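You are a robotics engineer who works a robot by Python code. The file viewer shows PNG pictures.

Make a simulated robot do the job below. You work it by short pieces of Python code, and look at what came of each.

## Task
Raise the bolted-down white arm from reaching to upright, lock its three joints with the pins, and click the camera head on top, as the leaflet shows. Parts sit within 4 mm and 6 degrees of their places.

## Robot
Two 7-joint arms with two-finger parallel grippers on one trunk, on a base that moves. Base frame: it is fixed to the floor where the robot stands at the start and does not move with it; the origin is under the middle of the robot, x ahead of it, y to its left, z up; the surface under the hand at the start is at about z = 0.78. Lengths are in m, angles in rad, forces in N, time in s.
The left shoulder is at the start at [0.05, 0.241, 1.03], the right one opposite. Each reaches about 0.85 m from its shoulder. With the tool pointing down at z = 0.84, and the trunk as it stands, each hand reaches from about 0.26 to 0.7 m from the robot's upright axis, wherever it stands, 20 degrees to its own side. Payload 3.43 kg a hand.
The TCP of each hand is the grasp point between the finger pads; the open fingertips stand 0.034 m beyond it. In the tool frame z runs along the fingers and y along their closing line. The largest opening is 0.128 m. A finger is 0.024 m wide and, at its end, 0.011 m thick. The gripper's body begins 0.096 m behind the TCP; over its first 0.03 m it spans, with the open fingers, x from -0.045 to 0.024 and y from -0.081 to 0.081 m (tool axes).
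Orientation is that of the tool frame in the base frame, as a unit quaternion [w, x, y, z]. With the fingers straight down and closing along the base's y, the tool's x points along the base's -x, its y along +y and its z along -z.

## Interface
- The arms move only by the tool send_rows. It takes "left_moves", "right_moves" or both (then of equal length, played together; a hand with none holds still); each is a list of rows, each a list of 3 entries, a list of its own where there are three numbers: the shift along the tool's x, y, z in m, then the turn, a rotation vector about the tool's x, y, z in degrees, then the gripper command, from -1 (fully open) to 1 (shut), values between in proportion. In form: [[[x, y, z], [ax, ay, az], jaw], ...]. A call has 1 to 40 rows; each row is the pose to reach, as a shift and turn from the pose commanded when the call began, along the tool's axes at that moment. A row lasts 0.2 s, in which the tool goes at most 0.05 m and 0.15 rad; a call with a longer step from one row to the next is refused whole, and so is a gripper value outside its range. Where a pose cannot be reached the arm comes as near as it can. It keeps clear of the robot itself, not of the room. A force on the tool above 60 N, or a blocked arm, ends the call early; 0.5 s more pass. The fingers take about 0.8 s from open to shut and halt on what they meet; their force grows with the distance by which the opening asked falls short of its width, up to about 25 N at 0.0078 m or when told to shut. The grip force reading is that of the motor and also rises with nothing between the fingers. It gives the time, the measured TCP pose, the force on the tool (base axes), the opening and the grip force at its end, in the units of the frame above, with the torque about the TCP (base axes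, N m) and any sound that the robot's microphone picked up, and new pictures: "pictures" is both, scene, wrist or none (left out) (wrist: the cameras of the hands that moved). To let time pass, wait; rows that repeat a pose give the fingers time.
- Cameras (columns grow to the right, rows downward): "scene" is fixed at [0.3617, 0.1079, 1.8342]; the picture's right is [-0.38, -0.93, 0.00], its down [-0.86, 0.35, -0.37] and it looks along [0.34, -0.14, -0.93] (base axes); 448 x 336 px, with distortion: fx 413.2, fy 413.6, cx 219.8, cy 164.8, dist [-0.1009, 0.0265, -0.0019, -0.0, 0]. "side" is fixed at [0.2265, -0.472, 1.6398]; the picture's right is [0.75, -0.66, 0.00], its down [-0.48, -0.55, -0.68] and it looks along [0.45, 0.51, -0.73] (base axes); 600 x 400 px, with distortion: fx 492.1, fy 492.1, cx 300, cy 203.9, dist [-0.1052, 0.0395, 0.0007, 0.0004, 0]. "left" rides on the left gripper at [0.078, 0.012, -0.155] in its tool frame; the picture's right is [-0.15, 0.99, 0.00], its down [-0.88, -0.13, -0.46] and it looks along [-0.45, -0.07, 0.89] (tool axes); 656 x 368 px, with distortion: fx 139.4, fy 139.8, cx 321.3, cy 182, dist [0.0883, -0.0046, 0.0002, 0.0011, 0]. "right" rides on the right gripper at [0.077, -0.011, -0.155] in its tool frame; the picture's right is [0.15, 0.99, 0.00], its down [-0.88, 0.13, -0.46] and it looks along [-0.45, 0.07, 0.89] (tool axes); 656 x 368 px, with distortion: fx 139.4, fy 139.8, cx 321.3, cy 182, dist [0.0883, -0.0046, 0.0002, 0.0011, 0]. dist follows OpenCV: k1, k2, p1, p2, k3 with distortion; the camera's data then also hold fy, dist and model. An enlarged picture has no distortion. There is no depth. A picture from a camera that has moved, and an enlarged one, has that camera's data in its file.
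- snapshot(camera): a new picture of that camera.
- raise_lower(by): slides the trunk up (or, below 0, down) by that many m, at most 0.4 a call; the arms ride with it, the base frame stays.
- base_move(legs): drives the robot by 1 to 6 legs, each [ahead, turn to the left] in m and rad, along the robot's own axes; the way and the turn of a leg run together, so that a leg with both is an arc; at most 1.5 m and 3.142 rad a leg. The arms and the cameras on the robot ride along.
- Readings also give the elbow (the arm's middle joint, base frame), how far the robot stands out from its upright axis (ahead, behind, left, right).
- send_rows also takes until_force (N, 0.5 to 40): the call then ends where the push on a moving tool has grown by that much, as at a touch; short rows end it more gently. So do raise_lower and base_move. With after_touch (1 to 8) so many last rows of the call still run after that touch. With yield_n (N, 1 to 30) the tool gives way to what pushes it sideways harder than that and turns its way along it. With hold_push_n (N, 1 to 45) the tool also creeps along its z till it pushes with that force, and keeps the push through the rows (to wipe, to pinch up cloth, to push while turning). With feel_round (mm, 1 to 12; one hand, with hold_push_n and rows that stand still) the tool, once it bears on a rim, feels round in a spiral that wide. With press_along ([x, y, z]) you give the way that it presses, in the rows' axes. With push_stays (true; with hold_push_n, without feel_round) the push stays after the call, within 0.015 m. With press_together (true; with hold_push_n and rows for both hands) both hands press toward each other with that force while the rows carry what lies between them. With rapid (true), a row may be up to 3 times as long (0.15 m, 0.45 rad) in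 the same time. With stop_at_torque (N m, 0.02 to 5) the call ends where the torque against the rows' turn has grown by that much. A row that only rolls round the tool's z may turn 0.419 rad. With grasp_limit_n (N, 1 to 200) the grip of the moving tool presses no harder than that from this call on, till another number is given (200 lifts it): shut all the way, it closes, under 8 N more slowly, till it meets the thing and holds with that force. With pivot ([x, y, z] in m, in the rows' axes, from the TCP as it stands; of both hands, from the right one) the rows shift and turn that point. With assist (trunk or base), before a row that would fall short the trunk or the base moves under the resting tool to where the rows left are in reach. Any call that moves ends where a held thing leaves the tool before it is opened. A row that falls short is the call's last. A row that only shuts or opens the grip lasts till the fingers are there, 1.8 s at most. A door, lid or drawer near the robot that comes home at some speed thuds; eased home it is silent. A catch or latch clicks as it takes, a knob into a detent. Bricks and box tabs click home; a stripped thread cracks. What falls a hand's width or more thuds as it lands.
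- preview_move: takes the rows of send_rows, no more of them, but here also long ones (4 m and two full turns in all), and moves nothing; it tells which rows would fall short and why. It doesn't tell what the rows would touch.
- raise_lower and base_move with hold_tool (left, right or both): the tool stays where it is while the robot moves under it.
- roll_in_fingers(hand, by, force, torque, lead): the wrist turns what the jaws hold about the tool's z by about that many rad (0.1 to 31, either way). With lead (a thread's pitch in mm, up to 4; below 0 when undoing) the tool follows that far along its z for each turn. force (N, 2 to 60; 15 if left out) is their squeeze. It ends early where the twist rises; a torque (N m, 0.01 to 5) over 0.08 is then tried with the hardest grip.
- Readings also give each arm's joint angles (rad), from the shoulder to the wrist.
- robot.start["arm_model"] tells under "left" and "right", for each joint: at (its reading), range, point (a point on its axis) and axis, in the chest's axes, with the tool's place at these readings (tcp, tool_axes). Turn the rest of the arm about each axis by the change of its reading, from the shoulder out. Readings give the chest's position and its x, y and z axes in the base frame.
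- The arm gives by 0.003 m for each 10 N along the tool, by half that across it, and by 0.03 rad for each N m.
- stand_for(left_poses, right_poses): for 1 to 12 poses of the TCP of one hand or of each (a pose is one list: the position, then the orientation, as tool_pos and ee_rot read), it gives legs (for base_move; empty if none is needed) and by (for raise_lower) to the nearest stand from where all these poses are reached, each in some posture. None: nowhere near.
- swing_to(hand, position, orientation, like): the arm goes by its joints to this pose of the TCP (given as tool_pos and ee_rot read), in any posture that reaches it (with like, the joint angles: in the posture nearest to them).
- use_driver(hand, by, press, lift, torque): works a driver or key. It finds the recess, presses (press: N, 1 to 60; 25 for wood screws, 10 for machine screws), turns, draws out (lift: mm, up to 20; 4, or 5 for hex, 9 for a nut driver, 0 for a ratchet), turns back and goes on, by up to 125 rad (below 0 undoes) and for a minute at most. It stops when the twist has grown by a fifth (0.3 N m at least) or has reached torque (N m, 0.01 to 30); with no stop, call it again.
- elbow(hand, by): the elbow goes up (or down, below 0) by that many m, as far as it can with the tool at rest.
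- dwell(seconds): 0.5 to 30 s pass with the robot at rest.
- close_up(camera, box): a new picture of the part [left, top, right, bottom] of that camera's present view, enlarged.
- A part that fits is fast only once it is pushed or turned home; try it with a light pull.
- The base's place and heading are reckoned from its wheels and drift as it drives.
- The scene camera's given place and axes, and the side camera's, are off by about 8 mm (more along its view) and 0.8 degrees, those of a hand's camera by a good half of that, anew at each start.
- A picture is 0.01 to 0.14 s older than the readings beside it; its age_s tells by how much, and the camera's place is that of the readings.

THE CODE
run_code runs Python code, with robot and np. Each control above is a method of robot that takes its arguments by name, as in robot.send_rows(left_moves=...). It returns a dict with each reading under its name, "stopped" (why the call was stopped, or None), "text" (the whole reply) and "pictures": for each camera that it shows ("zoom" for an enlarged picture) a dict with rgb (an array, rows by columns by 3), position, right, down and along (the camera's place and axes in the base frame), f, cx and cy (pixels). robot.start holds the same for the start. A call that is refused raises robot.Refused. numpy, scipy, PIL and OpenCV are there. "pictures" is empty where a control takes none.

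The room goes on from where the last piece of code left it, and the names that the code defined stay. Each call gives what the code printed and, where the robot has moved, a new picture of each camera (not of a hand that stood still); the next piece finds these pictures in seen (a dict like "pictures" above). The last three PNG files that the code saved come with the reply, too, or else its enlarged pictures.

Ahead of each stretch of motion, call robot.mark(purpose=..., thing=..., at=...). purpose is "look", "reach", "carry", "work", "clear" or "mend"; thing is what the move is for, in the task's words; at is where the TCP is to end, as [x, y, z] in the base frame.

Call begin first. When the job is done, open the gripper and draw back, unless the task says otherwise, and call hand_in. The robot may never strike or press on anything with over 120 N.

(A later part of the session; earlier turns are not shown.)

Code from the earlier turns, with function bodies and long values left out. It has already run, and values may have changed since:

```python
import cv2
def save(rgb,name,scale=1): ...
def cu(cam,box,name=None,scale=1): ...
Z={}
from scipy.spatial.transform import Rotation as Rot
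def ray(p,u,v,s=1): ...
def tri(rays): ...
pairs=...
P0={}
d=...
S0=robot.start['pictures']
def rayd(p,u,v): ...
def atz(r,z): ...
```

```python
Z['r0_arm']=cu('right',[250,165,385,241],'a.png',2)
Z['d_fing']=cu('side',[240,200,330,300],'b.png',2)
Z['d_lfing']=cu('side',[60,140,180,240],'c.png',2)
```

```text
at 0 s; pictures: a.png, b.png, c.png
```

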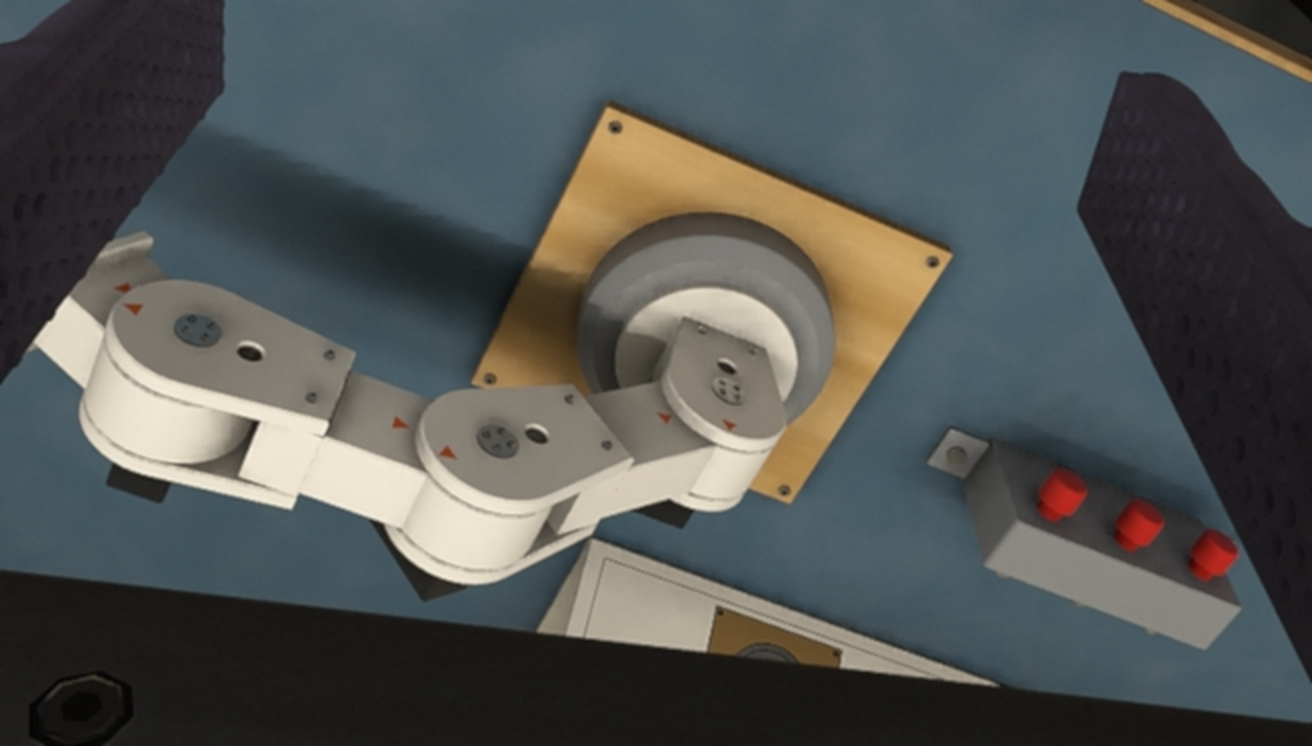

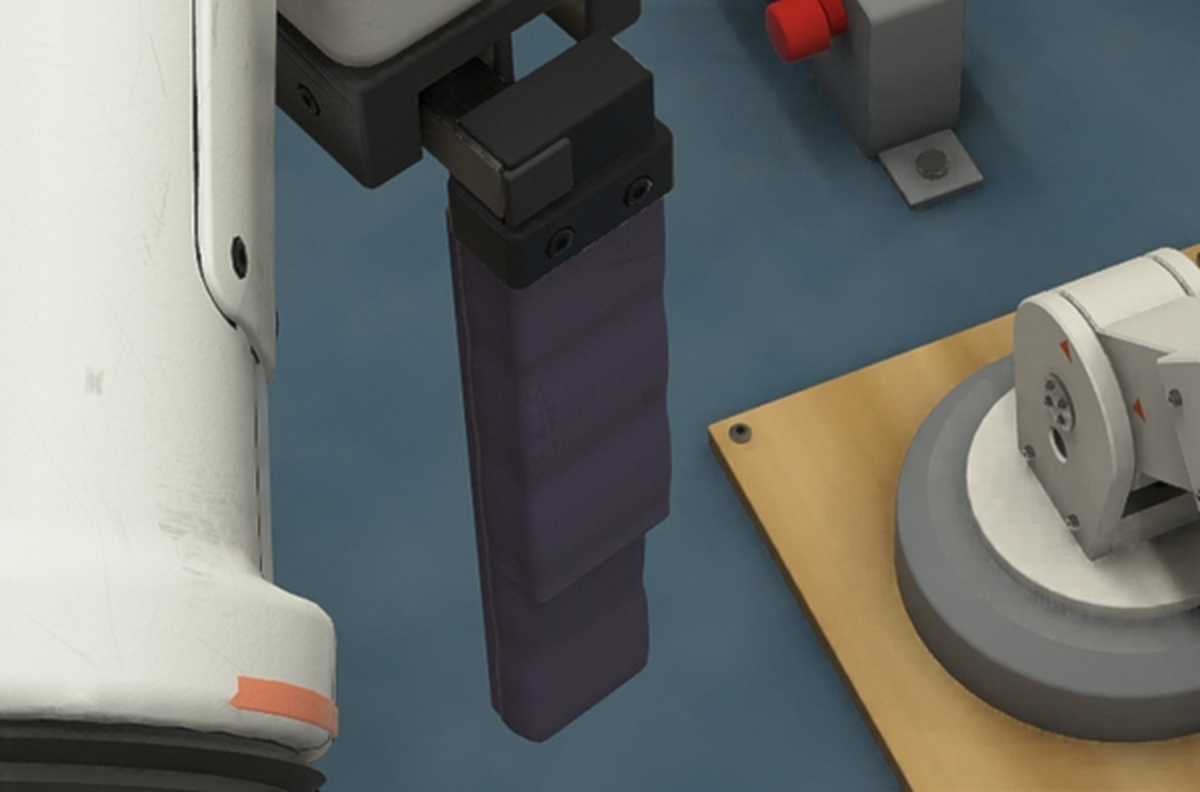

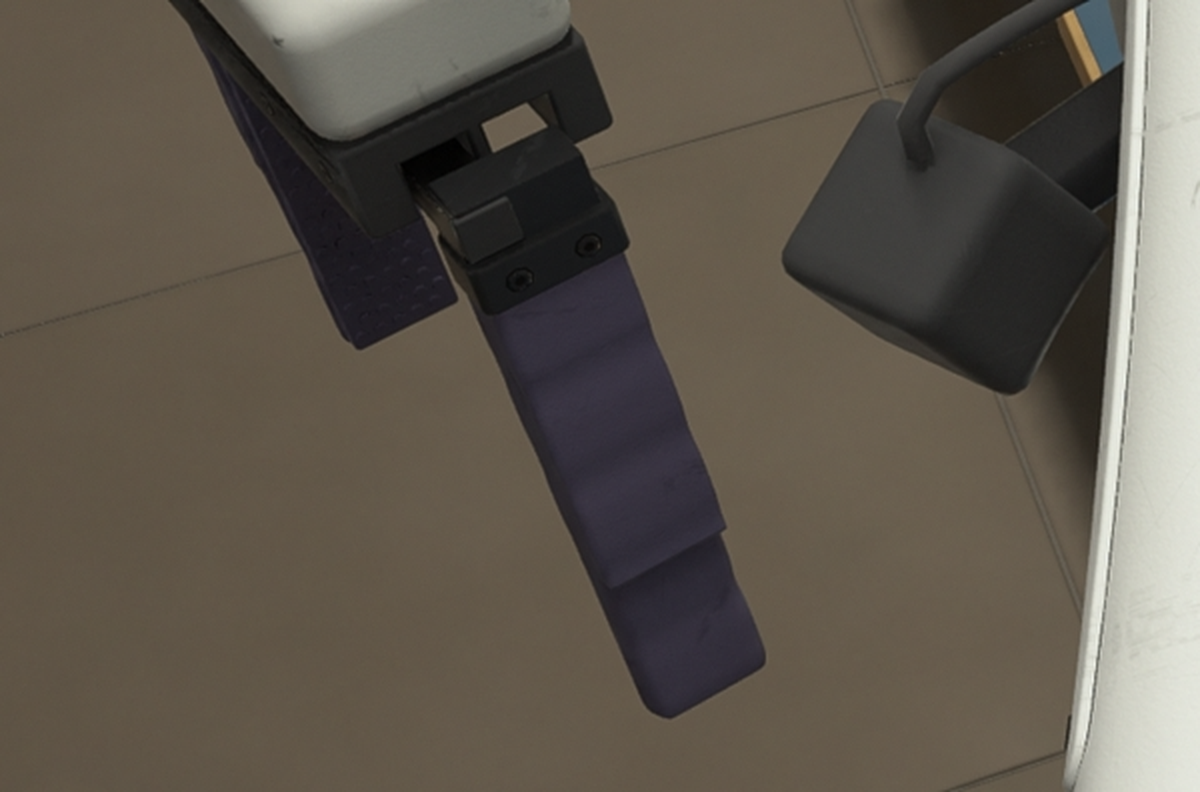

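```python
Z['r0_lf']=cu('right',[435,90,656,214],'a.png',2)
Z['l0_f']=cu('left',[235,140,410,240],'b.png',2)
Z['r0_f']=cu('right',[235,140,410,240],'c.png',2)
```

```text
at 0 s; pictures: a.png, b.png, c.png
```

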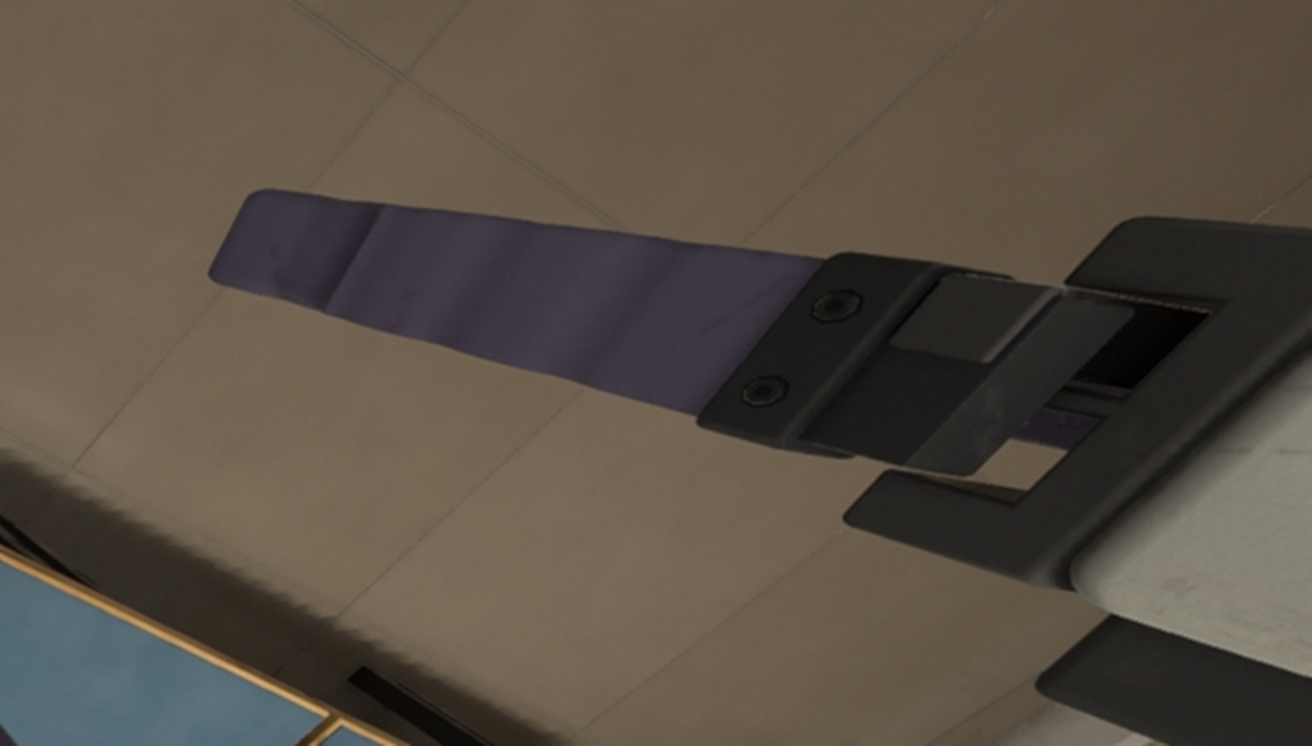

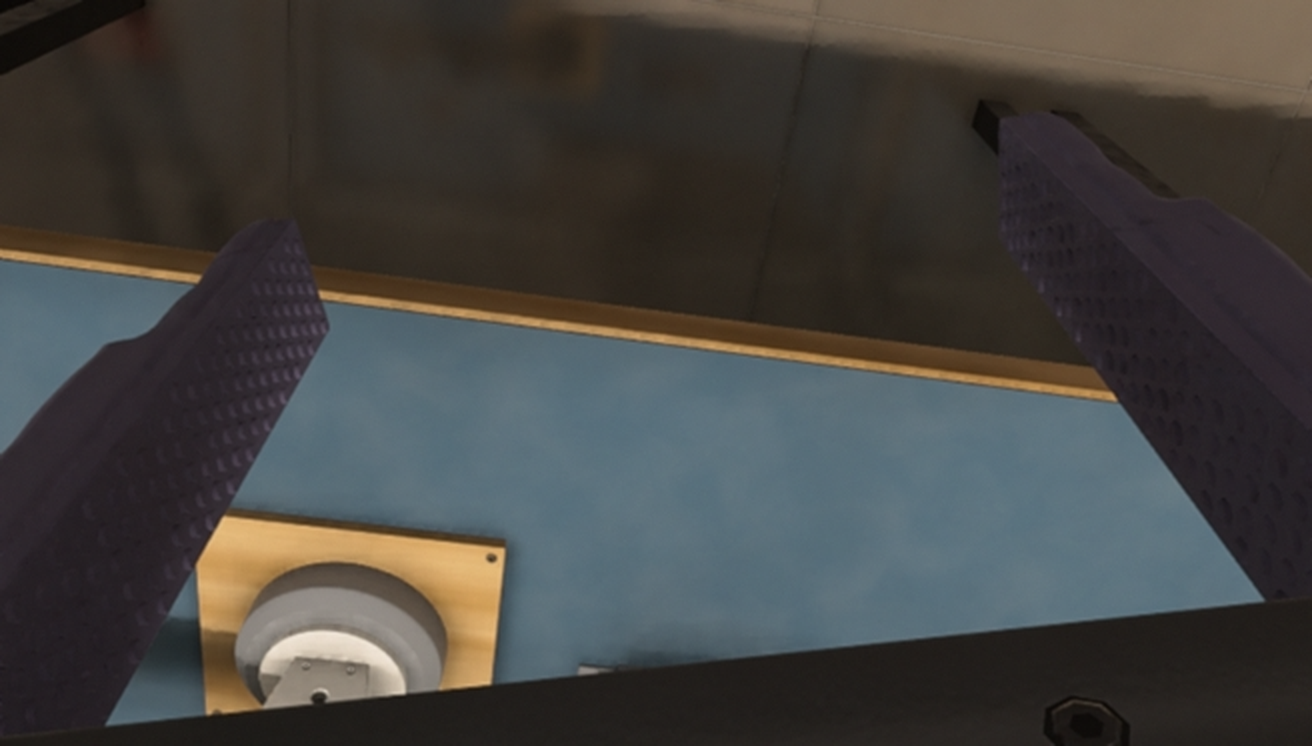

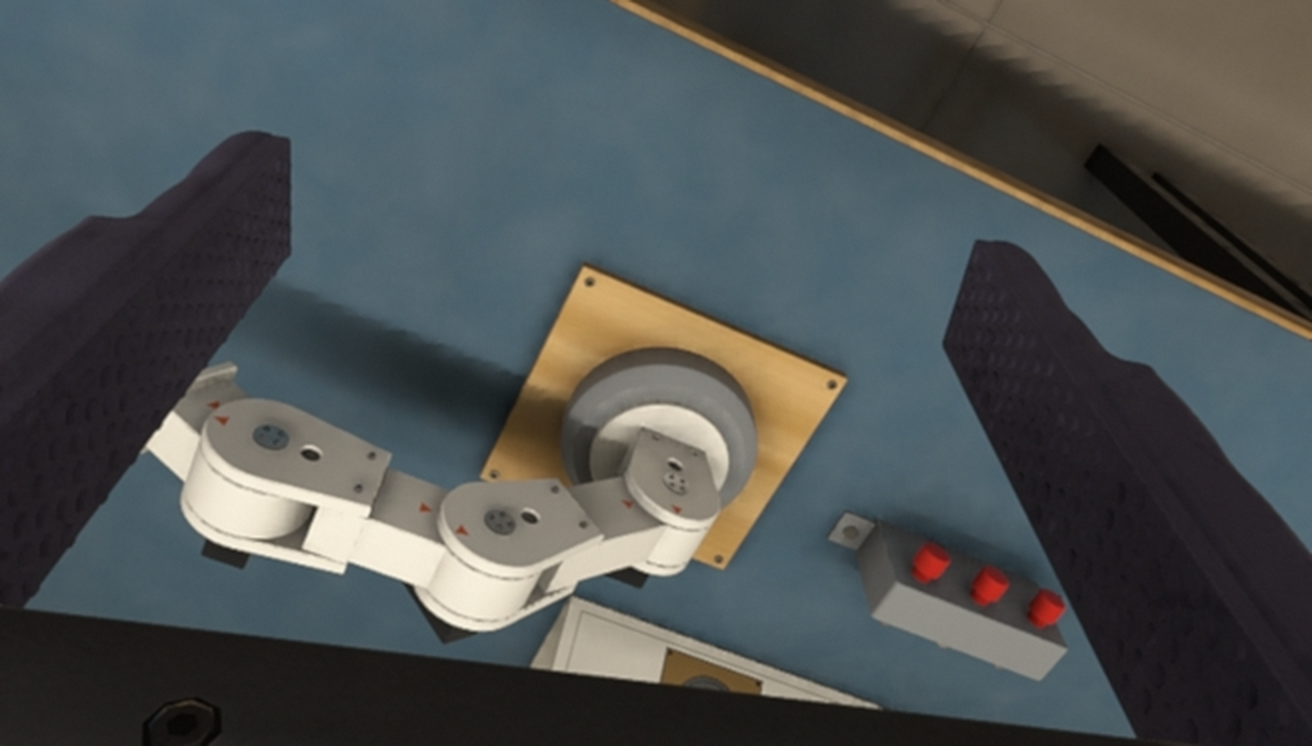

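```python
from scipy.optimize import least_squares
r=robot.snapshot(camera='left');print(r.keys());print(r['text'])
def q2R(q): return Rot.from_quat([q[1],q[2],q[3],q[0]]).as_matrix()
def R2q(R):
    q=Rot.from_matrix(R).as_quat(); return [float(q[3]),float(q[0]),float(q[1]),float(q[2])]
AM=robot.start['arm_model']
def camR(p):
    M=np.stack([p['right'],p['down'],p['along']],1);U,_,V=np.linalg.svd(M);return U@V
for h in ['left','right']:
    Rt=q2R(robot.start[h+'_ee_rot']);pt=np.array(robot.start[h+'_tool_pos'])
    print(h,Rt.T@(S0[h]['position']-pt));print((Rt.T@camR(S0[h])).T)
    Rt=np.array(AM[h]['tool_axes']).T;pt=np.array(AM[h]['tcp'])+[0,0,1.03]
    print(h,Rt.T@(S0[h]['position']-pt));print((Rt.T@camR(S0[h])).T)
Z['s_rf']=cu('scene',[285,200,365,260],'a.png',2.5)
Z['s_lf']=cu('scene',[190,285,270,336],'b.png',2.5)
Z['l0_b']=cu('left',[245,190,355,252],'c.png',2)
```

```text
dict_keys(['stopped', 'text', 'taken', 'pictures'])
taken
left [ 0.0791  0.0128 -0.1557]
[[-0.1472  0.9891  0.0035]
 [-0.8811 -0.1296 -0.4548]
 [-0.4494 -0.0701  0.8906]]
left [ 0.0783  0.0119 -0.1551]
[[-0.1472  0.9891  0.0014]
 [-0.8811 -0.1305 -0.4547]
 [-0.4495 -0.0682  0.8907]]
right [ 0.0772 -0.0111 -0.1563]
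[[ 0.1466  0.9892  0.0003]
 [-0.8804  0.1306 -0.4559]
 [-0.451   0.0666  0.89  ]]
right [ 0.0775 -0.0116 -0.1569]
[[ 0.1462  0.9893  0.0003]
 [-0.88    0.1302 -0.4566]
 [-0.4519  0.0665  0.8896]]
at 0 s; pictures: a.png, b.png, c.png
```

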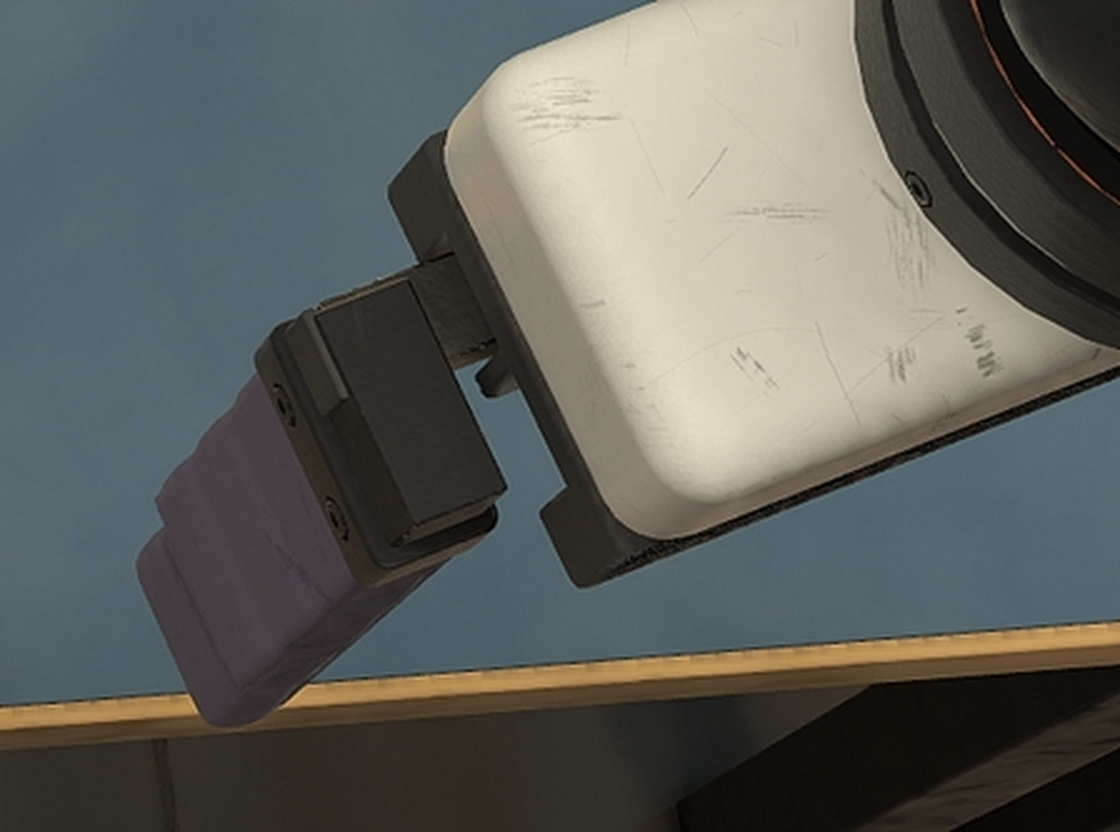

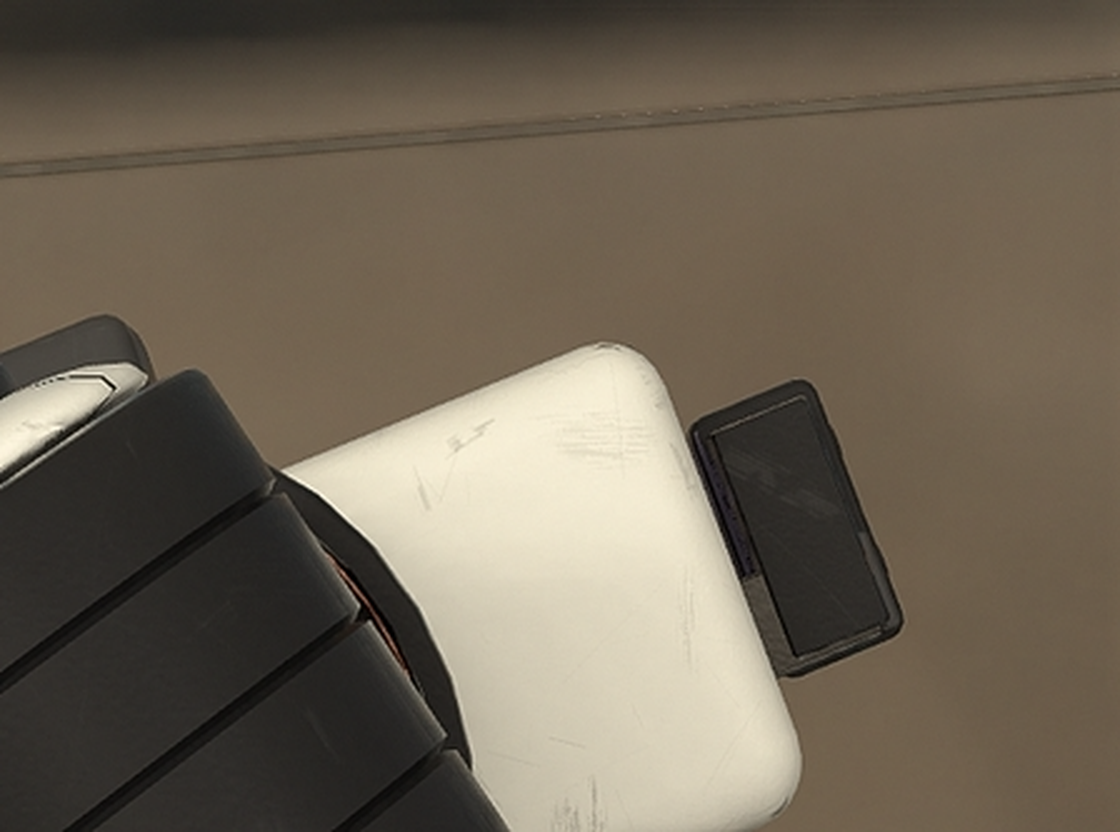

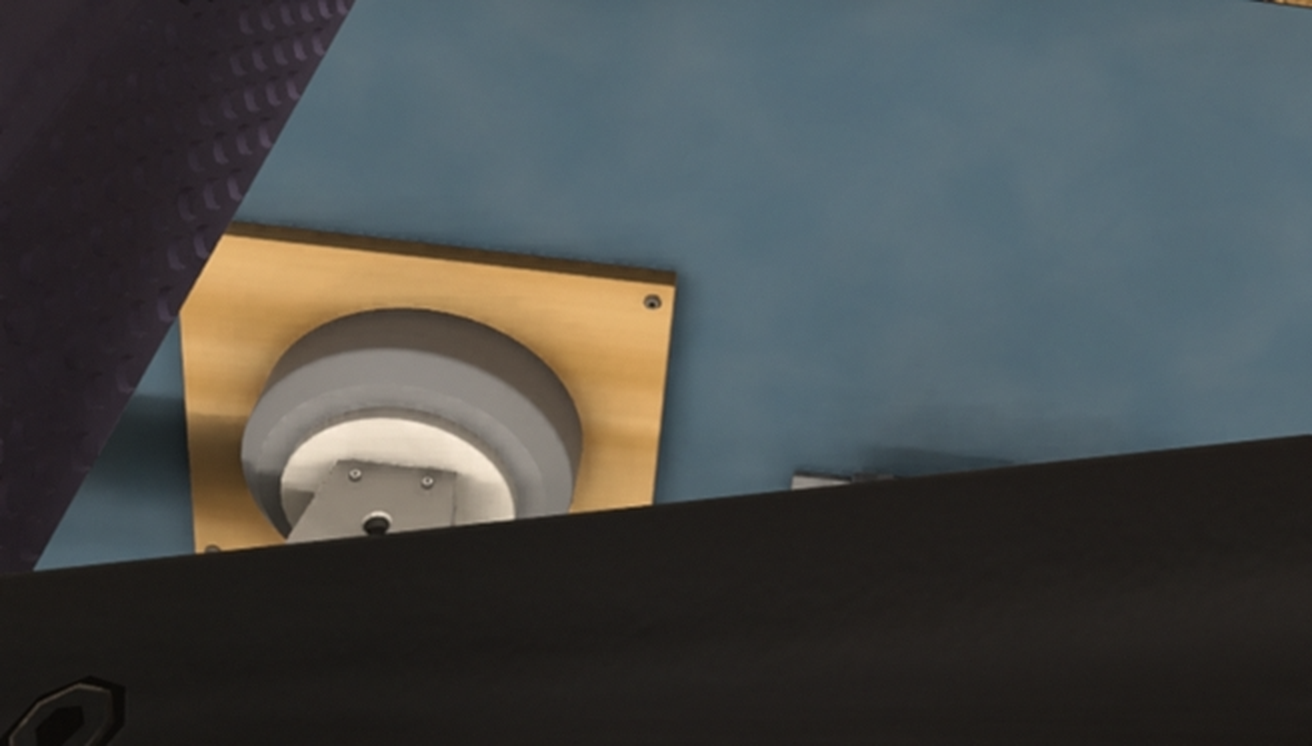

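```python
MT={'left':np.array([0.0783,0.012,-0.1552]),'right':np.array([0.0772,-0.0112,-0.1553])}
def orth(M): U,_,V=np.linalg.svd(M);return U@V
MR={'left':orth(np.array([[-0.1472,0.9891,0.0015],[-0.8811,-0.1303,-0.4548],[-0.4495,-0.0685,0.8907]]).T),
    'right':orth(np.array([[0.1466,0.9892,0.0003],[-0.8804,0.1305,-0.456],[-0.451,0.0666,0.89]]).T)}
def tool_from_cam(h,p):
    R=camR(p)@MR[h].T; return np.array(p['position'])-R@MT[h],R
ST={0:{h:(*tool_from_cam(h,S0[h]),0.128) for h in ['left','right']}}
for k in Z:
    Z[k]['cam']={'s':'scene','d':'side','r':'right','l':'left'}[k[0]];Z[k]['st']=0;Z[k]['s']=2.5 if k[0]=='s' else 2;Z[k]['cfg']=0
OBS=[]
def ob(pic,d,sig=1.5):
    for k,uv in d.items(): OBS.append((pic,k,uv[0],uv[1],uv[2] if len(uv)>2 else sig))
for k,(a,b) in pairs.items():
    sg=4 if (k.startswith('head') or k.startswith('rack_t')) else (2.5 if k.startswith('pin') or k.startswith('rack') else 1.5)
    for t in (a,b): ob(t[0],{k.rstrip('_'):(t[1],t[2])},sg)
ob('s_base',{'cs1l':(452,412),'cs1r':(573,403),'cs2l':(808,210),'cs2r':(883,240)},2)
ob('d_base',{'cs1l':(391,276),'cs1r':(434,345),'cs2l':(536,222),'cs2r':(563,318),'cs3l':(784,484),'cs3r':(770,547),'hub3':(886,674),'hole3':(843,603),'tri3':(945,754)},2)
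ob('s_arm',{'cs3l':(584,584),'cs3r':(560,630),'cs2l':(55,679),'cs2r':(124,705),'hole2':(185,653)},2)
ob('r0_arm',{'scr_fr':(615,127),'scr_fl':(932,261),'scr_bl':(784,490),'scr_br':(489,379),'hub1':(728,390),'hole1':(727,365),'tri1':(729,425),'tri1b':(665,417),'hub2':(497,441),'hole2':(537,433),'tri2':(447,453),'tri2b':(399,423),'hub3':(197,329),'hole3':(250,351),'tri3':(134,308),'cs1l':(751,351),'cs1r':(702,329),'cs2l':(606,444),'cs2r':(570,398),'cs3l':(311,396),'cs3r':(329,354),'rack_bolt':(956,455),'rack_tfr':(1019,519,3),'rack_tbr':(986,566,3),'rack_tfl':(1241,607,3),'rack_tbl':(1205,649,3)})
ob('l0_b',{'scr_fl':(652,302),'cs1l':(427,482),'cs1r':(355,473),'hole1':(377,523),'scr_br':(212,551,3)})
ob('l0_f',{('tip','left',1,-1):(293,218),('tip','left',-1,-1):(329,325),('tip','left',1,1):(1000,119),('tip','left',-1,1):(1002,236)},3)
ob('r0_f',{('tip','right',1,-1):(290,138),('tip','right',-1,-1):(291,254),('tip','right',1,1):(976,240),('tip','right',-1,1):(943,345)},3)
ob('d_lfing',{('fs','left',1,-1):(520,279),('fs','left',-1,-1):(589,245),('tip','left',-1,1):(457,299,4),('tip','left',1,1):(359,350,4)})
ob('d_fing',{('fs','right',1,-1):(561,242),('fs','right',-1,-1):(639,190)})
ob('r0_lf',{('fs','left',1,-1):(835,305),('fs','left',-1,-1):(765,390)},2)
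ob('s_rf',{('fs','right',-1,1):(284,404),('fs','right',1,1):(335,518)},3)
PAR={ # name:(init,sigma)
'ox':(0.675,.05),'oy':(-0.086,.05),'oz':(0.868,.05),'psi':(np.radians(-17.2),.1),
'L1':(.12,.01),'L2':(.105,.01),'rho':(.018,.003),'t':(.021,.003),'t2':(.034,.004),'e':(.005,.003),'hp':(.001,.001),
'cs':(.0115,.003),'sp':(.001,.001),'q1':(.04,.01),'q2':(.045,.01),'A':(.077,.01),'B':(.072,.01),'B0':(.022,.01),'H':(.078,.01),
'th1_0':(np.radians(47.7),.1),'th2_0':(np.radians(42.5),.1),'th3_0':(np.radians(25),.2),
'fa':(.008,.003),'fb':(.016,.004),'fc':(-.075,.02),'fx':(0,.0003),'tw':(.012,.0005),'tz':(.034,.0005),'ty':(0,.0005)}
for c in ['scene','side','left','right']:
    sp,sr=(.008,np.radians(.8)) if c in('scene','side') else (.004,np.radians(.45))
    for i in range(3): PAR[f'{c}_p{i}']=(0,sp*(1.5 if i==2 else 1));PAR[f'{c}_r{i}']=(0,sr)
def addfree(k,x):
    for i in range(3): PAR[f'{k}_{i}']=(x[i],.05)
for k in P0:
    if k[:3] in('pin','rac','hea'): addfree(k,P0[k])
CFG={0:('th1_0','th2_0','th3_0')}
def frame(V):
    n=np.array([np.cos(V['psi']),np.sin(V['psi']),0]);r=np.array([n[1],-n[0],0]);return np.array([V['ox'],V['oy'],V['oz']]),r,n,np.array([0,0,1.])
def link(V,cfg,i):
    O,r,n,z=frame(V);th=[V[k] if isinstance(k,str) else k for k in (CFG[cfg] if not isinstance(cfg,(tuple,list)) else cfg)]
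    a=0;u=z;s=r;o=O
    for j in range(i):
        if j>0: o=o+u*V[f'L{j}']
        a+=th[j];u=z*np.cos(a)+r*np.sin(a);s=r*np.cos(a)-z*np.sin(a)
    return o,s,n,u   # origin at its own joint, side, depth, along
def point(V,k,pic):
    if isinstance(k,tuple):
        p,R,w=ST[pic['st']][k[1]]
        if k[0]=='tip': l=[k[2]*V['tw'],k[3]*(w/2+V['ty']),V['tz']]
        elif k[0]=='fs': l=[V['fx']+k[2]*V['fa'],k[3]*(w/2+V['fb']),V['fc']]
        else: l=[V[f'{k[0]}_{i}'] for i in range(3)]
        return p+R@np.array(l)
    if k+'_0' in V: return np.array([V[f'{k}_{i}'] for i in range(3)])
    O,r,n,z=frame(V)
    if k.startswith('scr_'): return O+r*V['A']*(1 if k[5]=='r' else -1)+n*(V['B0']+V['B']*(1 if k[4]=='b' else -1))-z*V['H']
    j=int([c for c in k if c.isdigit()][0])
    if k.startswith('tri') and k.endswith('b'):
        o,s,n,u=link(V,pic['cfg'],j);return o+u*V['t2']+n*V['e']
    o,s,n,u=link(V,pic['cfg'],j-1)
    if j>1:o=o+u*V[f'L{j-1}']
    if k.startswith('hub'): return o-n*V['hp']
    if k.startswith('hole'): return o-u*V['rho']
    if k.startswith('tri'): return o+u*V['t']
    if k.startswith('cs'): return o-u*(V['q1'] if j==1 else V['q2'])+s*V['cs']*(1 if k[-1]=='r' else -1)-n*V['sp']
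def campose(V,pic):
    c=pic['cam'];R=camR(pic)
    return np.array(pic['position'])+R@np.array([V[f'{c}_p{i}'] for i in range(3)]),R@Rot.from_rotvec([V[f'{c}_r{i}'] for i in range(3)]).as_matrix()
def proj(V,pic,X,cp=None):
    o,R=cp if cp is not None else campose(V,pic);x=R.T@(X-o);s=pic['s']
    return np.array([(pic['cx']+pic['f']*x[0]/x[2]+.5)*s-.5,(pic['cy']+pic['f']*x[1]/x[2]+.5)*s-.5])
def cray(pic,u,v):
    if isinstance(pic,str): pic=Z[pic]
    o,R=campose(V,pic);s=pic['s'];d=R@np.array([((u+.5)/s-.5-pic['cx'])/pic['f'],((v+.5)/s-.5-pic['cy'])/pic['f'],1]);return o,d/np.linalg.norm(d)
V={}
def solve(show=True):
    global V,SD
    names=list(PAR);x0=np.array([PAR[k][0] for k in names]);sg=np.array([PAR[k][1] for k in names])
    def f(y):
        W=dict(zip(names,x0+y*sg));cp={k:campose(W,Z[k]) for k in set(o[0] for o in OBS)}
        res=[(proj(W,Z[pk],point(W,k,Z[pk]),cp[pk])-[u,v])/s for pk,k,u,v,s in OBS]
        return np.concatenate([np.concatenate(res),y])
    y0=np.array([(V.get(k,PAR[k][0])-PAR[k][0])/PAR[k][1] for k in names])
    s=least_squares(f,y0,loss='soft_l1',f_scale=2,max_nfev=12)
    V=dict(zip(names,x0+s.x*sg));C=np.linalg.inv(s.jac.T@s.jac);SD=dict(zip(names,np.sqrt(np.diag(C))*sg))
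    res=s.fun[:2*len(OBS)].reshape(-1,2);print('rms',np.sqrt((res**2).mean()))
    for o,e in zip(OBS,res):
        if np.abs(e).max()>2.3: print('  out',o[:2],e*o[4])
    if show: print('; '.join(f"{k} {np.degrees(V[k]):.2f}±{np.degrees(SD[k]):.2f}°" if (k=='psi' or k.startswith('th') or '_r' in k) else f"{k} {V[k]*1000:.1f}±{SD[k]*1000:.1f}" for k in names))
import time;t=time.time();solve();print(time.time()-t)
```

```text
rms 1.2560290580967275
  out ('l0_f', ('tip', 'left', 1, -1)) [16.7495 -3.2794]
  out ('l0_f', ('tip', 'left', -1, -1)) [15.7867 -0.0235]
  out ('d_lfing', ('fs', 'left', -1, -1)) [-10.3987   2.0142]
  out ('d_fing', ('fs', 'right', 1, -1)) [-0.7161 -4.2596]
  out ('d_fing', ('fs', 'right', -1, -1)) [-10.5064   2.1659]
  out ('r0_lf', ('fs', 'left', 1, -1)) [-2.4997 11.7661]
  out ('r0_lf', ('fs', 'left', -1, -1)) [5.7699 0.1382]
  out ('s_rf', ('fs', 'right', -1, 1)) [  1.3747 -12.346 ]
  out ('s_rf', ('fs', 'right', 1, 1)) [ -3.4514 -26.463 ]
ox 665.5±1.7; oy -79.0±1.0; oz 869.9±2.4; psi -16.72±0.11°; L1 119.8±0.7; L2 104.4±0.5; rho 17.9±0.2; t 20.7±0.2; t2 33.1±0.3; e 6.7±0.2; hp 0.9±0.1; cs 11.9±0.1; sp 1.1±0.2; q1 35.8±0.5; q2 41.8±0.3; A 77.5±0.4; B 72.5±0.4; B0 19.5±0.4; H 77.5±0.8; th1_0 47.55±0.18°; th2_0 42.24±0.23°; th3_0 25.00±11.46°; fa 5.7±0.2; fb 16.8±1.3; fc -89.4±1.3; fx -0.0±0.3; tw 11.9±0.2; tz 34.0±0.5; ty 0.1±0.4; scene_p0 5.2±2.2; scene_r0 -0.21±0.13°; scene_p1 7.1±1.9; scene_r1 -0.50±0.12°; scene_p2 -14.1±2.9; scene_r2 -0.99±0.08°; side_p0 -4.3±1.5; side_r0 -0.31±0.14°; side_p1 -5.4±1.7; side_r1 -0.46±0.12°; side_p2 0.0±2.3; side_r2 0.48±0.09°; left_p0 -0.6±1.4; left_r0 -0.17±0.20°; left_p1 0.7±0.9; left_r1 -0.11±0.23°; left_p2 3.8±2.3; left_r2 -0.01±0.18°; right_p0 2.8±0.7; right_r0 0.11±0.14°; right_p1 -4.4±0.7; right_r1 -0.02±0.15°;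 right_p2 2.1±1.1; right_r2 -0.46±0.08°; pinA_0 746.4±2.4; pinA_1 169.4±1.7; pinA_2 824.6±3.3; pinB_0 733.9±2.3; pinB_1 129.2±1.5; pinB_2 825.4±3.2; pinC_0 721.8±2.2; pinC_1 89.2±1.4; pinC_2 825.5±3.1; rack_tfr_0 735.3±2.3; rack_tfr_1 65.4±1.4; rack_tfr_2 841.0±3.2; rack_tbr_0 762.1±2.4; rack_tbr_1 56.5±1.4; rack_tbr_2 843.7±3.2; rack_tfl_0 770.6±2.6; rack_tfl_1 182.1±1.8; rack_tfl_2 840.5±3.4; rack_tbl_0 798.8±2.7; rack_tbl_1 173.6±1.8; rack_tbl_2 840.5±3.4; rack_bolt_0 745.3±2.3; rack_bolt_1 48.8±1.3; rack_bolt_2 787.4±3.2; head_a_0 782.1±2.5; head_a_1 -303.5±1.8; head_a_2 818.5±3.3; head_b_0 763.2±2.4; head_b_1 -344.2±1.9; head_b_2 819.9±3.3; head_c_0 732.2±2.3; head_c_1 -330.1±1.8; head_c_2 818.2±3.3; head_d_0 751.3±2.4; head_d_1 -288.9±1.7; head_d_2 818.0±3.3
3.220973491668701
at 0 s; pictures: none, as the robot has not moved
```

```python
def solve(show=True,only=None,loss='soft_l1'):
    global V,SD
    names=list(PAR);x0=np.array([PAR[k][0] for k in names]);sg=np.array([PAR[k][1] for k in names])
    def f(y):
        W=dict(zip(names,x0+y*sg));cp={k:campose(W,Z[k]) for k in set(o[0] for o in OBS)}
        res=[(proj(W,Z[pk],point(W,k,Z[pk]),cp[pk])-[u,v])/s for pk,k,u,v,s in OBS]
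        return np.concatenate([np.concatenate(res),y])
    y=np.array([(V.get(k,PAR[k][0])-PAR[k][0])/PAR[k][1] for k in names]);no=2*len(OBS)
    for it in range(3):
        r0=f(y);J=np.stack([(f(y+1e-4*e)-r0)/1e-4 for e in np.eye(len(y))],1);dy=np.zeros(len(y))
        w=np.ones(len(r0))
        for j in range(15):
            dy=np.linalg.lstsq(J*w[:,None],-r0*w,rcond=None)[0];rr=r0+J@dy;w[:no]=(1+(rr[:no]/2)**2)**-.25
        y=y+dy
        if np.abs(dy).max()<.15:break
    V=dict(zip(names,x0+y*sg));Jw=J*w[:,None];C=np.linalg.inv(Jw.T@Jw);SD=dict(zip(names,np.sqrt(np.diag(C))*sg))
    res=f(y)[:no].reshape(-1,2);print('rms',np.sqrt((res**2).mean()))
    for o,e in zip(OBS,res):
        if np.abs(e).max()>2.3: print('  out',o[:2],e*o[4])
    if show: print('; '.join(f"{k} {np.degrees(V[k]):.2f}±{np.degrees(SD[k]):.2f}°" if (k=='psi' or k.startswith('th') or '_r' in k) else f"{k} {V[k]*1000:.1f}±{SD[k]*1000:.1f}" for k in names if only is None or k.startswith(only)))
PAR['fx']=(0,.002)
solve()
```

```text
rms 0.3454406223876439
ox 668.8±1.4; oy -78.2±0.9; oz 867.8±2.1; psi -16.63±0.10°; L1 120.0±0.6; L2 104.8±0.4; rho 18.0±0.2; t 20.8±0.2; t2 33.2±0.2; e 6.7±0.2; hp 0.8±0.1; cs 12.0±0.1; sp 1.0±0.2; q1 35.8±0.5; q2 41.9±0.2; A 77.8±0.3; B 72.8±0.3; B0 19.9±0.4; H 77.7±0.7; th1_0 47.71±0.17°; th2_0 42.34±0.23°; th3_0 25.00±11.46°; fa 6.5±0.1; fb 18.1±1.1; fc -89.1±1.3; fx -0.3±0.5; tw 11.5±0.2; tz 33.9±0.5; ty 0.3±0.4; scene_p0 4.9±1.9; scene_r0 -0.16±0.12°; scene_p1 6.1±1.6; scene_r1 -0.59±0.11°; scene_p2 -12.8±2.8; scene_r2 -1.01±0.07°; side_p0 -4.9±1.3; side_r0 -0.13±0.13°; side_p1 -3.3±1.6; side_r1 -0.35±0.11°; side_p2 -1.8±2.0; side_r2 0.31±0.08°; left_p0 0.7±0.8; left_r0 -0.51±0.18°; left_p1 -1.0±0.8; left_r1 -0.15±0.19°; left_p2 9.1±1.4; left_r2 -0.10±0.17°; right_p0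 3.4±0.6; right_r0 -0.01±0.14°; right_p1 -3.9±0.6; right_r1 -0.05±0.14°; right_p2 3.2±1.2; right_r2 -0.51±0.07°; pinA_0 749.0±2.0; pinA_1 170.7±1.5; pinA_2 823.9±3.0; pinB_0 736.7±2.0; pinB_1 130.5±1.3; pinB_2 824.4±2.9; pinC_0 724.8±1.9; pinC_1 90.3±1.2; pinC_2 824.3±2.8; rack_tfr_0 738.4±2.0; rack_tfr_1 66.5±1.3; rack_tfr_2 839.7±2.9; rack_tbr_0 765.3±2.1; rack_tbr_1 57.7±1.3; rack_tbr_2 842.5±2.9; rack_tfl_0 773.4±2.3; rack_tfl_1 183.3±1.6; rack_tfl_2 839.7±3.1; rack_tbl_0 801.7±2.4; rack_tbl_1 174.9±1.6; rack_tbl_2 839.8±3.1; rack_bolt_0 748.6±2.0; rack_bolt_1 49.9±1.2; rack_bolt_2 785.9±2.9; head_a_0 786.8±2.2; head_a_1 -303.5±1.6; head_a_2 815.5±3.1; head_b_0 767.9±2.1; head_b_1 -344.4±1.7; head_b_2 816.6±3.1; head_c_0 736.9±2.0; head_c_1 -330.3±1.6; head_c_2 814.9±3.1; head_d_0 755.9±2.1; head_d_1 -288.9±1.5; head_d_2 815.0±3.1
at 0 s; pictures: none, as the robot has not moved
```

```python
def T(*a):
    x,e=tri([cray(*t) for t in a]);return x
def hit(r,o,nrm): p,d=r;return p+d*((o-p)@nrm)/(d@nrm)
def loc(X,cfg=0,i=0):
    o,s,n,u=link(V,cfg,i);return np.array([(X-o)@s,(X-o)@n,(X-o)@u])*1000
O,r_,n_,z_=frame(V)
print('link2 fork corners',loc(T(('s_arm',549,560),('d_arm',185,117)),0,2),loc(T(('s_arm',522,384),('d_arm',375,39)),0,2),loc(T(('s_arm',513,642),('d_arm',157,246)),0,2))
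print('link2 block end',loc(T(('s_arm',643,524),('d_arm',283,191)),0,2),loc(T(('s_arm',625,407),('d_arm',409,139)),0,2))
print('link2 box start',loc(T(('s_arm',361,550),('d_base',718,298)),0,2),loc(T(('s_arm',347,433),('d_base',815,259)),0,2))
a=T(('s_arm',908,535),('d_arm',452,499));b=T(('s_arm',1002,551),('d_arm',513,653));c=T(('s_arm',980,437),('d_arm',645,597));d=T(('s_arm',887,421),('d_arm',582,443))
for x in (a,b,c,d):print('link3 box',loc(x,0,3))
for nm,x in [('plate f',T(('s_arm',1041,569),('d_arm',516,701))),('plate b',T(('s_arm',1008,413),('d_arm',696,618))),('plate f low',T(('s_arm',882,652),('d_arm',399,698))),('plate f under',T(('s_arm',1025,568),('d_arm',505,666)))]:print(nm,loc(x,0,3))
print('tri3b',loc(T(('r0_arm',123,288),('d_arm',435,582)),0,3))
print('servo3',loc(T(('s_arm',690,277),('d_arm',625,196)),0,2),loc(T(('s_arm',783,270),('d_arm',690,281)),0,2))
for uv in [(400,555),(380,559),(411,510),(395,430)]: print('cheek rim',np.hypot(*loc(hit(cray('d_arm',*uv),O,n_),0,3)[[0,2]]))
for uv in [(256,298),(277,353),(249,315),(282,337)]: print('hole rim',loc(hit(cray('d_arm',*uv),O,n_),0,2))
for uv in [(666,596),(711,592)]: print('hole rim',loc(hit(cray('s_arm',*uv),O,n_),0,2))
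for k in ['pinA','pinB','pinC','rack_tfr','rack_tbr','rack_tfl','rack_tbl','head_a','head_b','head_c','head_d']: print(k,loc(point(V,k,None)))
for uv in [(472,530),(576,526),(488,468),(555,464),(495,260),(538,258),(516,238),(523,500),(522,465)]: print(uv,loc(atz(cray('s_rack',*uv),0.8243)))
for uv,zz in [((218,350),.812),((777,350),.812),((305,330),.825),((697,330),.825),((505,511),.825),((505,646),.788),((505,615),.808),((510,416),.826)]: print(uv,loc(atz(cray('s_base',*uv),zz)))
print('cheek foot',loc(T(('s_base',609,407),('d_base',456,381))))
```

```text
link2 fork corners [-19.3322   1.368   54.8338] [-20.0291  39.3934  55.1365] [20.5307  0.6813 55.2839]
link2 block end [-19.1766   8.1546  74.6221] [-19.7062  33.2134  74.9417]
link2 box start [-17.5244   7.8699  18.7906] [-18.6512  32.3272  19.2274]
link3 box [-16.8389   7.1837  20.7219]
link3 box [-14.8724   6.9468  46.6015]
link3 box [-14.6214  32.578   47.2011]
link3 box [-17.0424  32.361   20.9389]
plate f [-17.6832   2.6139  53.2731]
plate b [-17.5886  37.6408  53.2253]
plate f low [26.48    1.9484 49.0701]
plate f under [-19.2669   2.1403  47.5873]
tri3b [ 2.712   6.8124 32.7586]
servo3 [-10.1265  65.3182  95.4889] [-10.71    65.1319 114.4175]
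cheek rim 26.524086773112696
cheek rim 26.089800651936358
cheek rim 26.01281041025097
cheek rim 25.763650867118375
hole rim [-3.745 -0.    83.302]
hole rim [ 1.8443  0.     91.3969]
hole rim [ 2.5937 -0.     82.673 ]
hole rim [-3.5412 -0.     91.574 ]
hole rim [-0.1218  0.     82.1136]
hole rim [-0.5622  0.     91.1146]
pinA [-261.421     5.6716  -43.8878]
pinB [-219.3672    5.3749  -43.3909]
pinC [-177.5081    5.4377  -43.5083]
rack_tfr [-158.5785   25.3003  -28.1106]
rack_tbr [-157.8278   53.5701  -25.2961]
rack_tfl [-280.5424   25.41    -28.1021]
rack_tbl [-280.5081   54.8918  -28.0099]
head_a [182.0806 177.5763 -52.2631]
head_b [226.6976 171.2301 -51.2145]
head_c [222.0474 137.4133 -52.9155]
head_d [176.9437 143.8322 -52.82  ]
(472, 530) [-228.5964   12.7868  -43.4931]
(576, 526) [-210.2096   12.1359  -43.4931]
(488, 468) [-225.5358   24.264   -43.4931]
(555, 464) [-213.6379   24.114   -43.4931]
(495, 260) [-223.4772   64.0767  -43.4931]
(538, 258) [-215.742    63.8745  -43.4931]
(516, 238) [-219.6108   68.0711  -43.4931]
(523, 500) [-219.4638   17.7446  -43.4931]
(522, 465) [-219.4947   24.3716  -43.4931]
(218, 350) [-57.3194  23.2983 -55.7931]
(777, 350) [ 57.1773  14.5508 -55.7931]
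(305, 330) [-39.7304  21.4654 -42.7931]
(697, 330) [ 39.6637  15.3987 -42.7931]
(505, 511) [ -2.9272 -20.2218 -42.7931]
(505, 646) [ -2.6952 -37.1058 -79.7931]
(505, 615) [ -3.6558 -36.6687 -59.7931]
(510, 416) [ -0.0711  -0.5205 -41.7931]
cheek foot [ 20.1486   0.5968 -42.5708]
at 0 s; pictures: none, as the robot has not moved
```

```python
PAR['th3_0']=(np.radians(29.5),.02);V['th3_0']=np.radians(29.5)
def fk(h,q,chest=np.array([0,0,1.03]),CR=np.eye(3),full=False):
    m=AM[h];R=np.eye(3);t=np.zeros(3);pts=[];axs=[]
    for i in range(7):
        p=np.array(m['point'][i]);a=np.array(m['axis'][i]);a=a/np.linalg.norm(a)
        pts.append(CR@(R@p+t)+chest);axs.append(CR@R@a)
        Ri=Rot.from_rotvec(a*(q[i]-m['at'][i])).as_matrix()
        t=R@(p-Ri@p)+t;R=R@Ri
    P=CR@(R@np.array(m['tcp'])+t)+chest;RR=CR@R@orth(np.array(m['tool_axes']).T)
    return (P,RR,np.array(pts),np.array(axs)) if full else (P,RR)
def ik(h,P,R,q,it=30,null=0.05,**kw):
    q=np.array(q,float);rg=np.array(AM[h]['range']);mid=rg.mean(1);half=(rg[:,1]-rg[:,0])/2
    for i in range(it):
        p,Rc,pts,axs=fk(h,q,full=True,**kw)
        e=np.r_[P-p,0.3*Rot.from_matrix(R@Rc.T).as_rotvec()]
        J=np.r_[np.cross(axs,p-pts).T,0.3*axs.T];Ji=J.T@np.linalg.inv(J@J.T+1e-5*np.eye(6))
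        dq=Ji@e+((np.eye(7)-Ji@J)@(-null*((q-mid)/half)**3) if i<it-6 else 0)
        q=np.clip(q+dq*min(1,.3/(np.abs(dq).max()+1e-9)),rg[:,0],rg[:,1])
    return q,np.linalg.norm(e),pts
def toolR(zt,xt):
    zt=zt/np.linalg.norm(zt);xt=xt-zt*(xt@zt);xt/=np.linalg.norm(xt);return np.stack([xt,np.cross(zt,xt),zt],1)
AL=np.radians(15)
O,r_,n_,z_=frame(V)
RL=toolR(n_*np.cos(AL)-z_*np.sin(AL),z_)
pL=point(V,'pinC',None)+n_*0.014-RL[:,2]*0.034-n_*0.07
o,s,n,u=link(V,0,1)
RR=toolR(n,u);pR=o+u*0.095+n*(0.03-0.034)-n*0.08
def rotpath(R0,R1,long=False):
    rv=Rot.from_matrix(R0.T@R1).as_rotvec();a=np.linalg.norm(rv)
    if long: rv=rv/a*(a-2*np.pi)
    return rv
for h,p1,R1 in [('left',pL,RL),('right',pR,RR)]:
    p0,R0,_=ST[0][h];print(h,p1)
    for long in (False,True):
        rv=rotpath(R0,R1,long);q=robot.start[h+'_joint angles'];print(' rv',np.degrees(rv),np.degrees(np.linalg.norm(rv)))
        for t in np.linspace(0,1,21)[1:]:
            q,e,pts=ik(h,p0+(p1-p0)*t,R0@Rot.from_rotvec(rv*t).as_matrix(),q,it=12)
            if round(t*20)%4==0:print('  ',q.round(2),round(e,4),pts[3].round(2),pts[5].round(2))
        rows=[[list(R0.T@(p1-p0)*t),list(np.degrees(rv*t)),-1] for t in np.linspace(0,1,31)[1:]]
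        try: print(robot.preview_move(**{h+'_moves':rows})['text'])
        except Exception as ex: print('ref',ex)
```

```text
left [0.6397 0.1158 0.8331]
 rv [ 101.169    14.7925 -131.8249] 166.82860887080292
   [ 2.02  0.8  -1.37  1.76  2.15 -1.67  1.59] 0.0 [0.25 0.45 1.13] [0.4  0.22 1.27]
   [ 1.75  0.99 -1.32  1.88  1.99 -1.26  1.91] 0.0 [0.23 0.49 1.07] [0.41 0.27 1.17]
   [ 1.47  1.09 -1.32  2.    1.67 -0.77  2.39] 0.0 [0.21 0.51 1.02] [0.41 0.29 1.07]
   [ 0.65  0.75 -0.6   2.02  0.83 -0.83  3.  ] 0.005 [0.21 0.45 0.86] [0.4  0.25 0.97]
   [ 0.31 -0.11 -0.11  1.85  0.17 -0.88  2.93] 0.0 [0.16 0.21 0.74] [0.42 0.18 0.89]
every row is in reach
 rv [-117.1439  -17.1283  152.6405] 193.17139112919705
   [ 2.25  0.38 -1.63  1.7   1.95 -2.01  0.72] 0.0 [0.28 0.34 1.21] [0.36 0.05 1.26]
   [ 2.21  0.25 -1.82  1.83  1.57 -1.9   0.27] 0.0 [0.3  0.3  1.21] [0.35 0.01 1.16]
   [ 2.13  0.21 -2.05  2.    1.08 -1.72 -0.08] 0.0 [0.31 0.29 1.19] [0.34 0.02 1.05]
   [ 1.97  0.34 -2.27  2.06  0.41 -1.47 -0.49] 0.0 [0.33 0.33 1.13] [0.36 0.09 0.95]
   [ 1.75  0.6  -2.26  1.85 -0.17 -0.88 -1.  ] 0.0 [0.31 0.4  1.06] [0.42 0.18 0.89]
every row is in reach
right [ 0.5682 -0.1215  0.9317]
 rv [ 99.8294 -27.7287 -87.9398] 135.89781745047972
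   [ 2.42  0.24 -1.8   1.26 -1.11  2.01 -2.53] 0.0004 [ 0.26 -0.29  1.26] [ 0.41 -0.06  1.35]
   [ 2.37  0.17 -1.85  1.49 -1.4   1.93 -2.69] 0.0 [ 0.27 -0.27  1.25] [ 0.39 -0.    1.25]
   [ 2.35  0.09 -2.02  1.73 -1.67  1.8  -2.78] 0.0 [ 0.28 -0.25  1.24] [0.37 0.02 1.15]
   [ 2.33 -0.03 -2.27  1.93 -2.01  1.66 -2.77] 0.0 [ 0.28 -0.22  1.23] [ 0.34 -0.    1.03]
   [ 2.21 -0.14 -2.57  2.01 -2.45  1.63 -2.74] 0.0066 [ 0.3  -0.19  1.2 ] [ 0.34 -0.05  0.93]
every row is in reach
 rv [-164.6237   45.726   145.0171] 224.10218254952028
   [ 2.21  0.72 -1.6   1.39 -0.72  1.6  -1.75] 0.0 [ 0.25 -0.43  1.18] [ 0.45 -0.26  1.32]
   [ 1.85  1.12 -1.44  1.83 -0.75  0.91 -1.36] 0.0 [ 0.2  -0.51  1.07] [ 0.42 -0.33  1.18]
   [ 1.97  1.25 -2.02  2.22 -0.87 -0.15 -0.94] 0.0 [ 0.16 -0.53  1.07] [ 0.35 -0.3   1.03]
   [ 1.5   0.91 -1.84  2.31 -0.53 -1.2  -1.01] 0.0 [ 0.25 -0.47  1.01] [ 0.31 -0.19  0.94]
   [ 1.09  0.42 -1.41  2.01 -0.45 -1.81 -0.88] 0.0 [ 0.31 -0.35  0.9 ] [ 0.34 -0.05  0.93]
every row is in reach
at 0 s; pictures: scene, side
```

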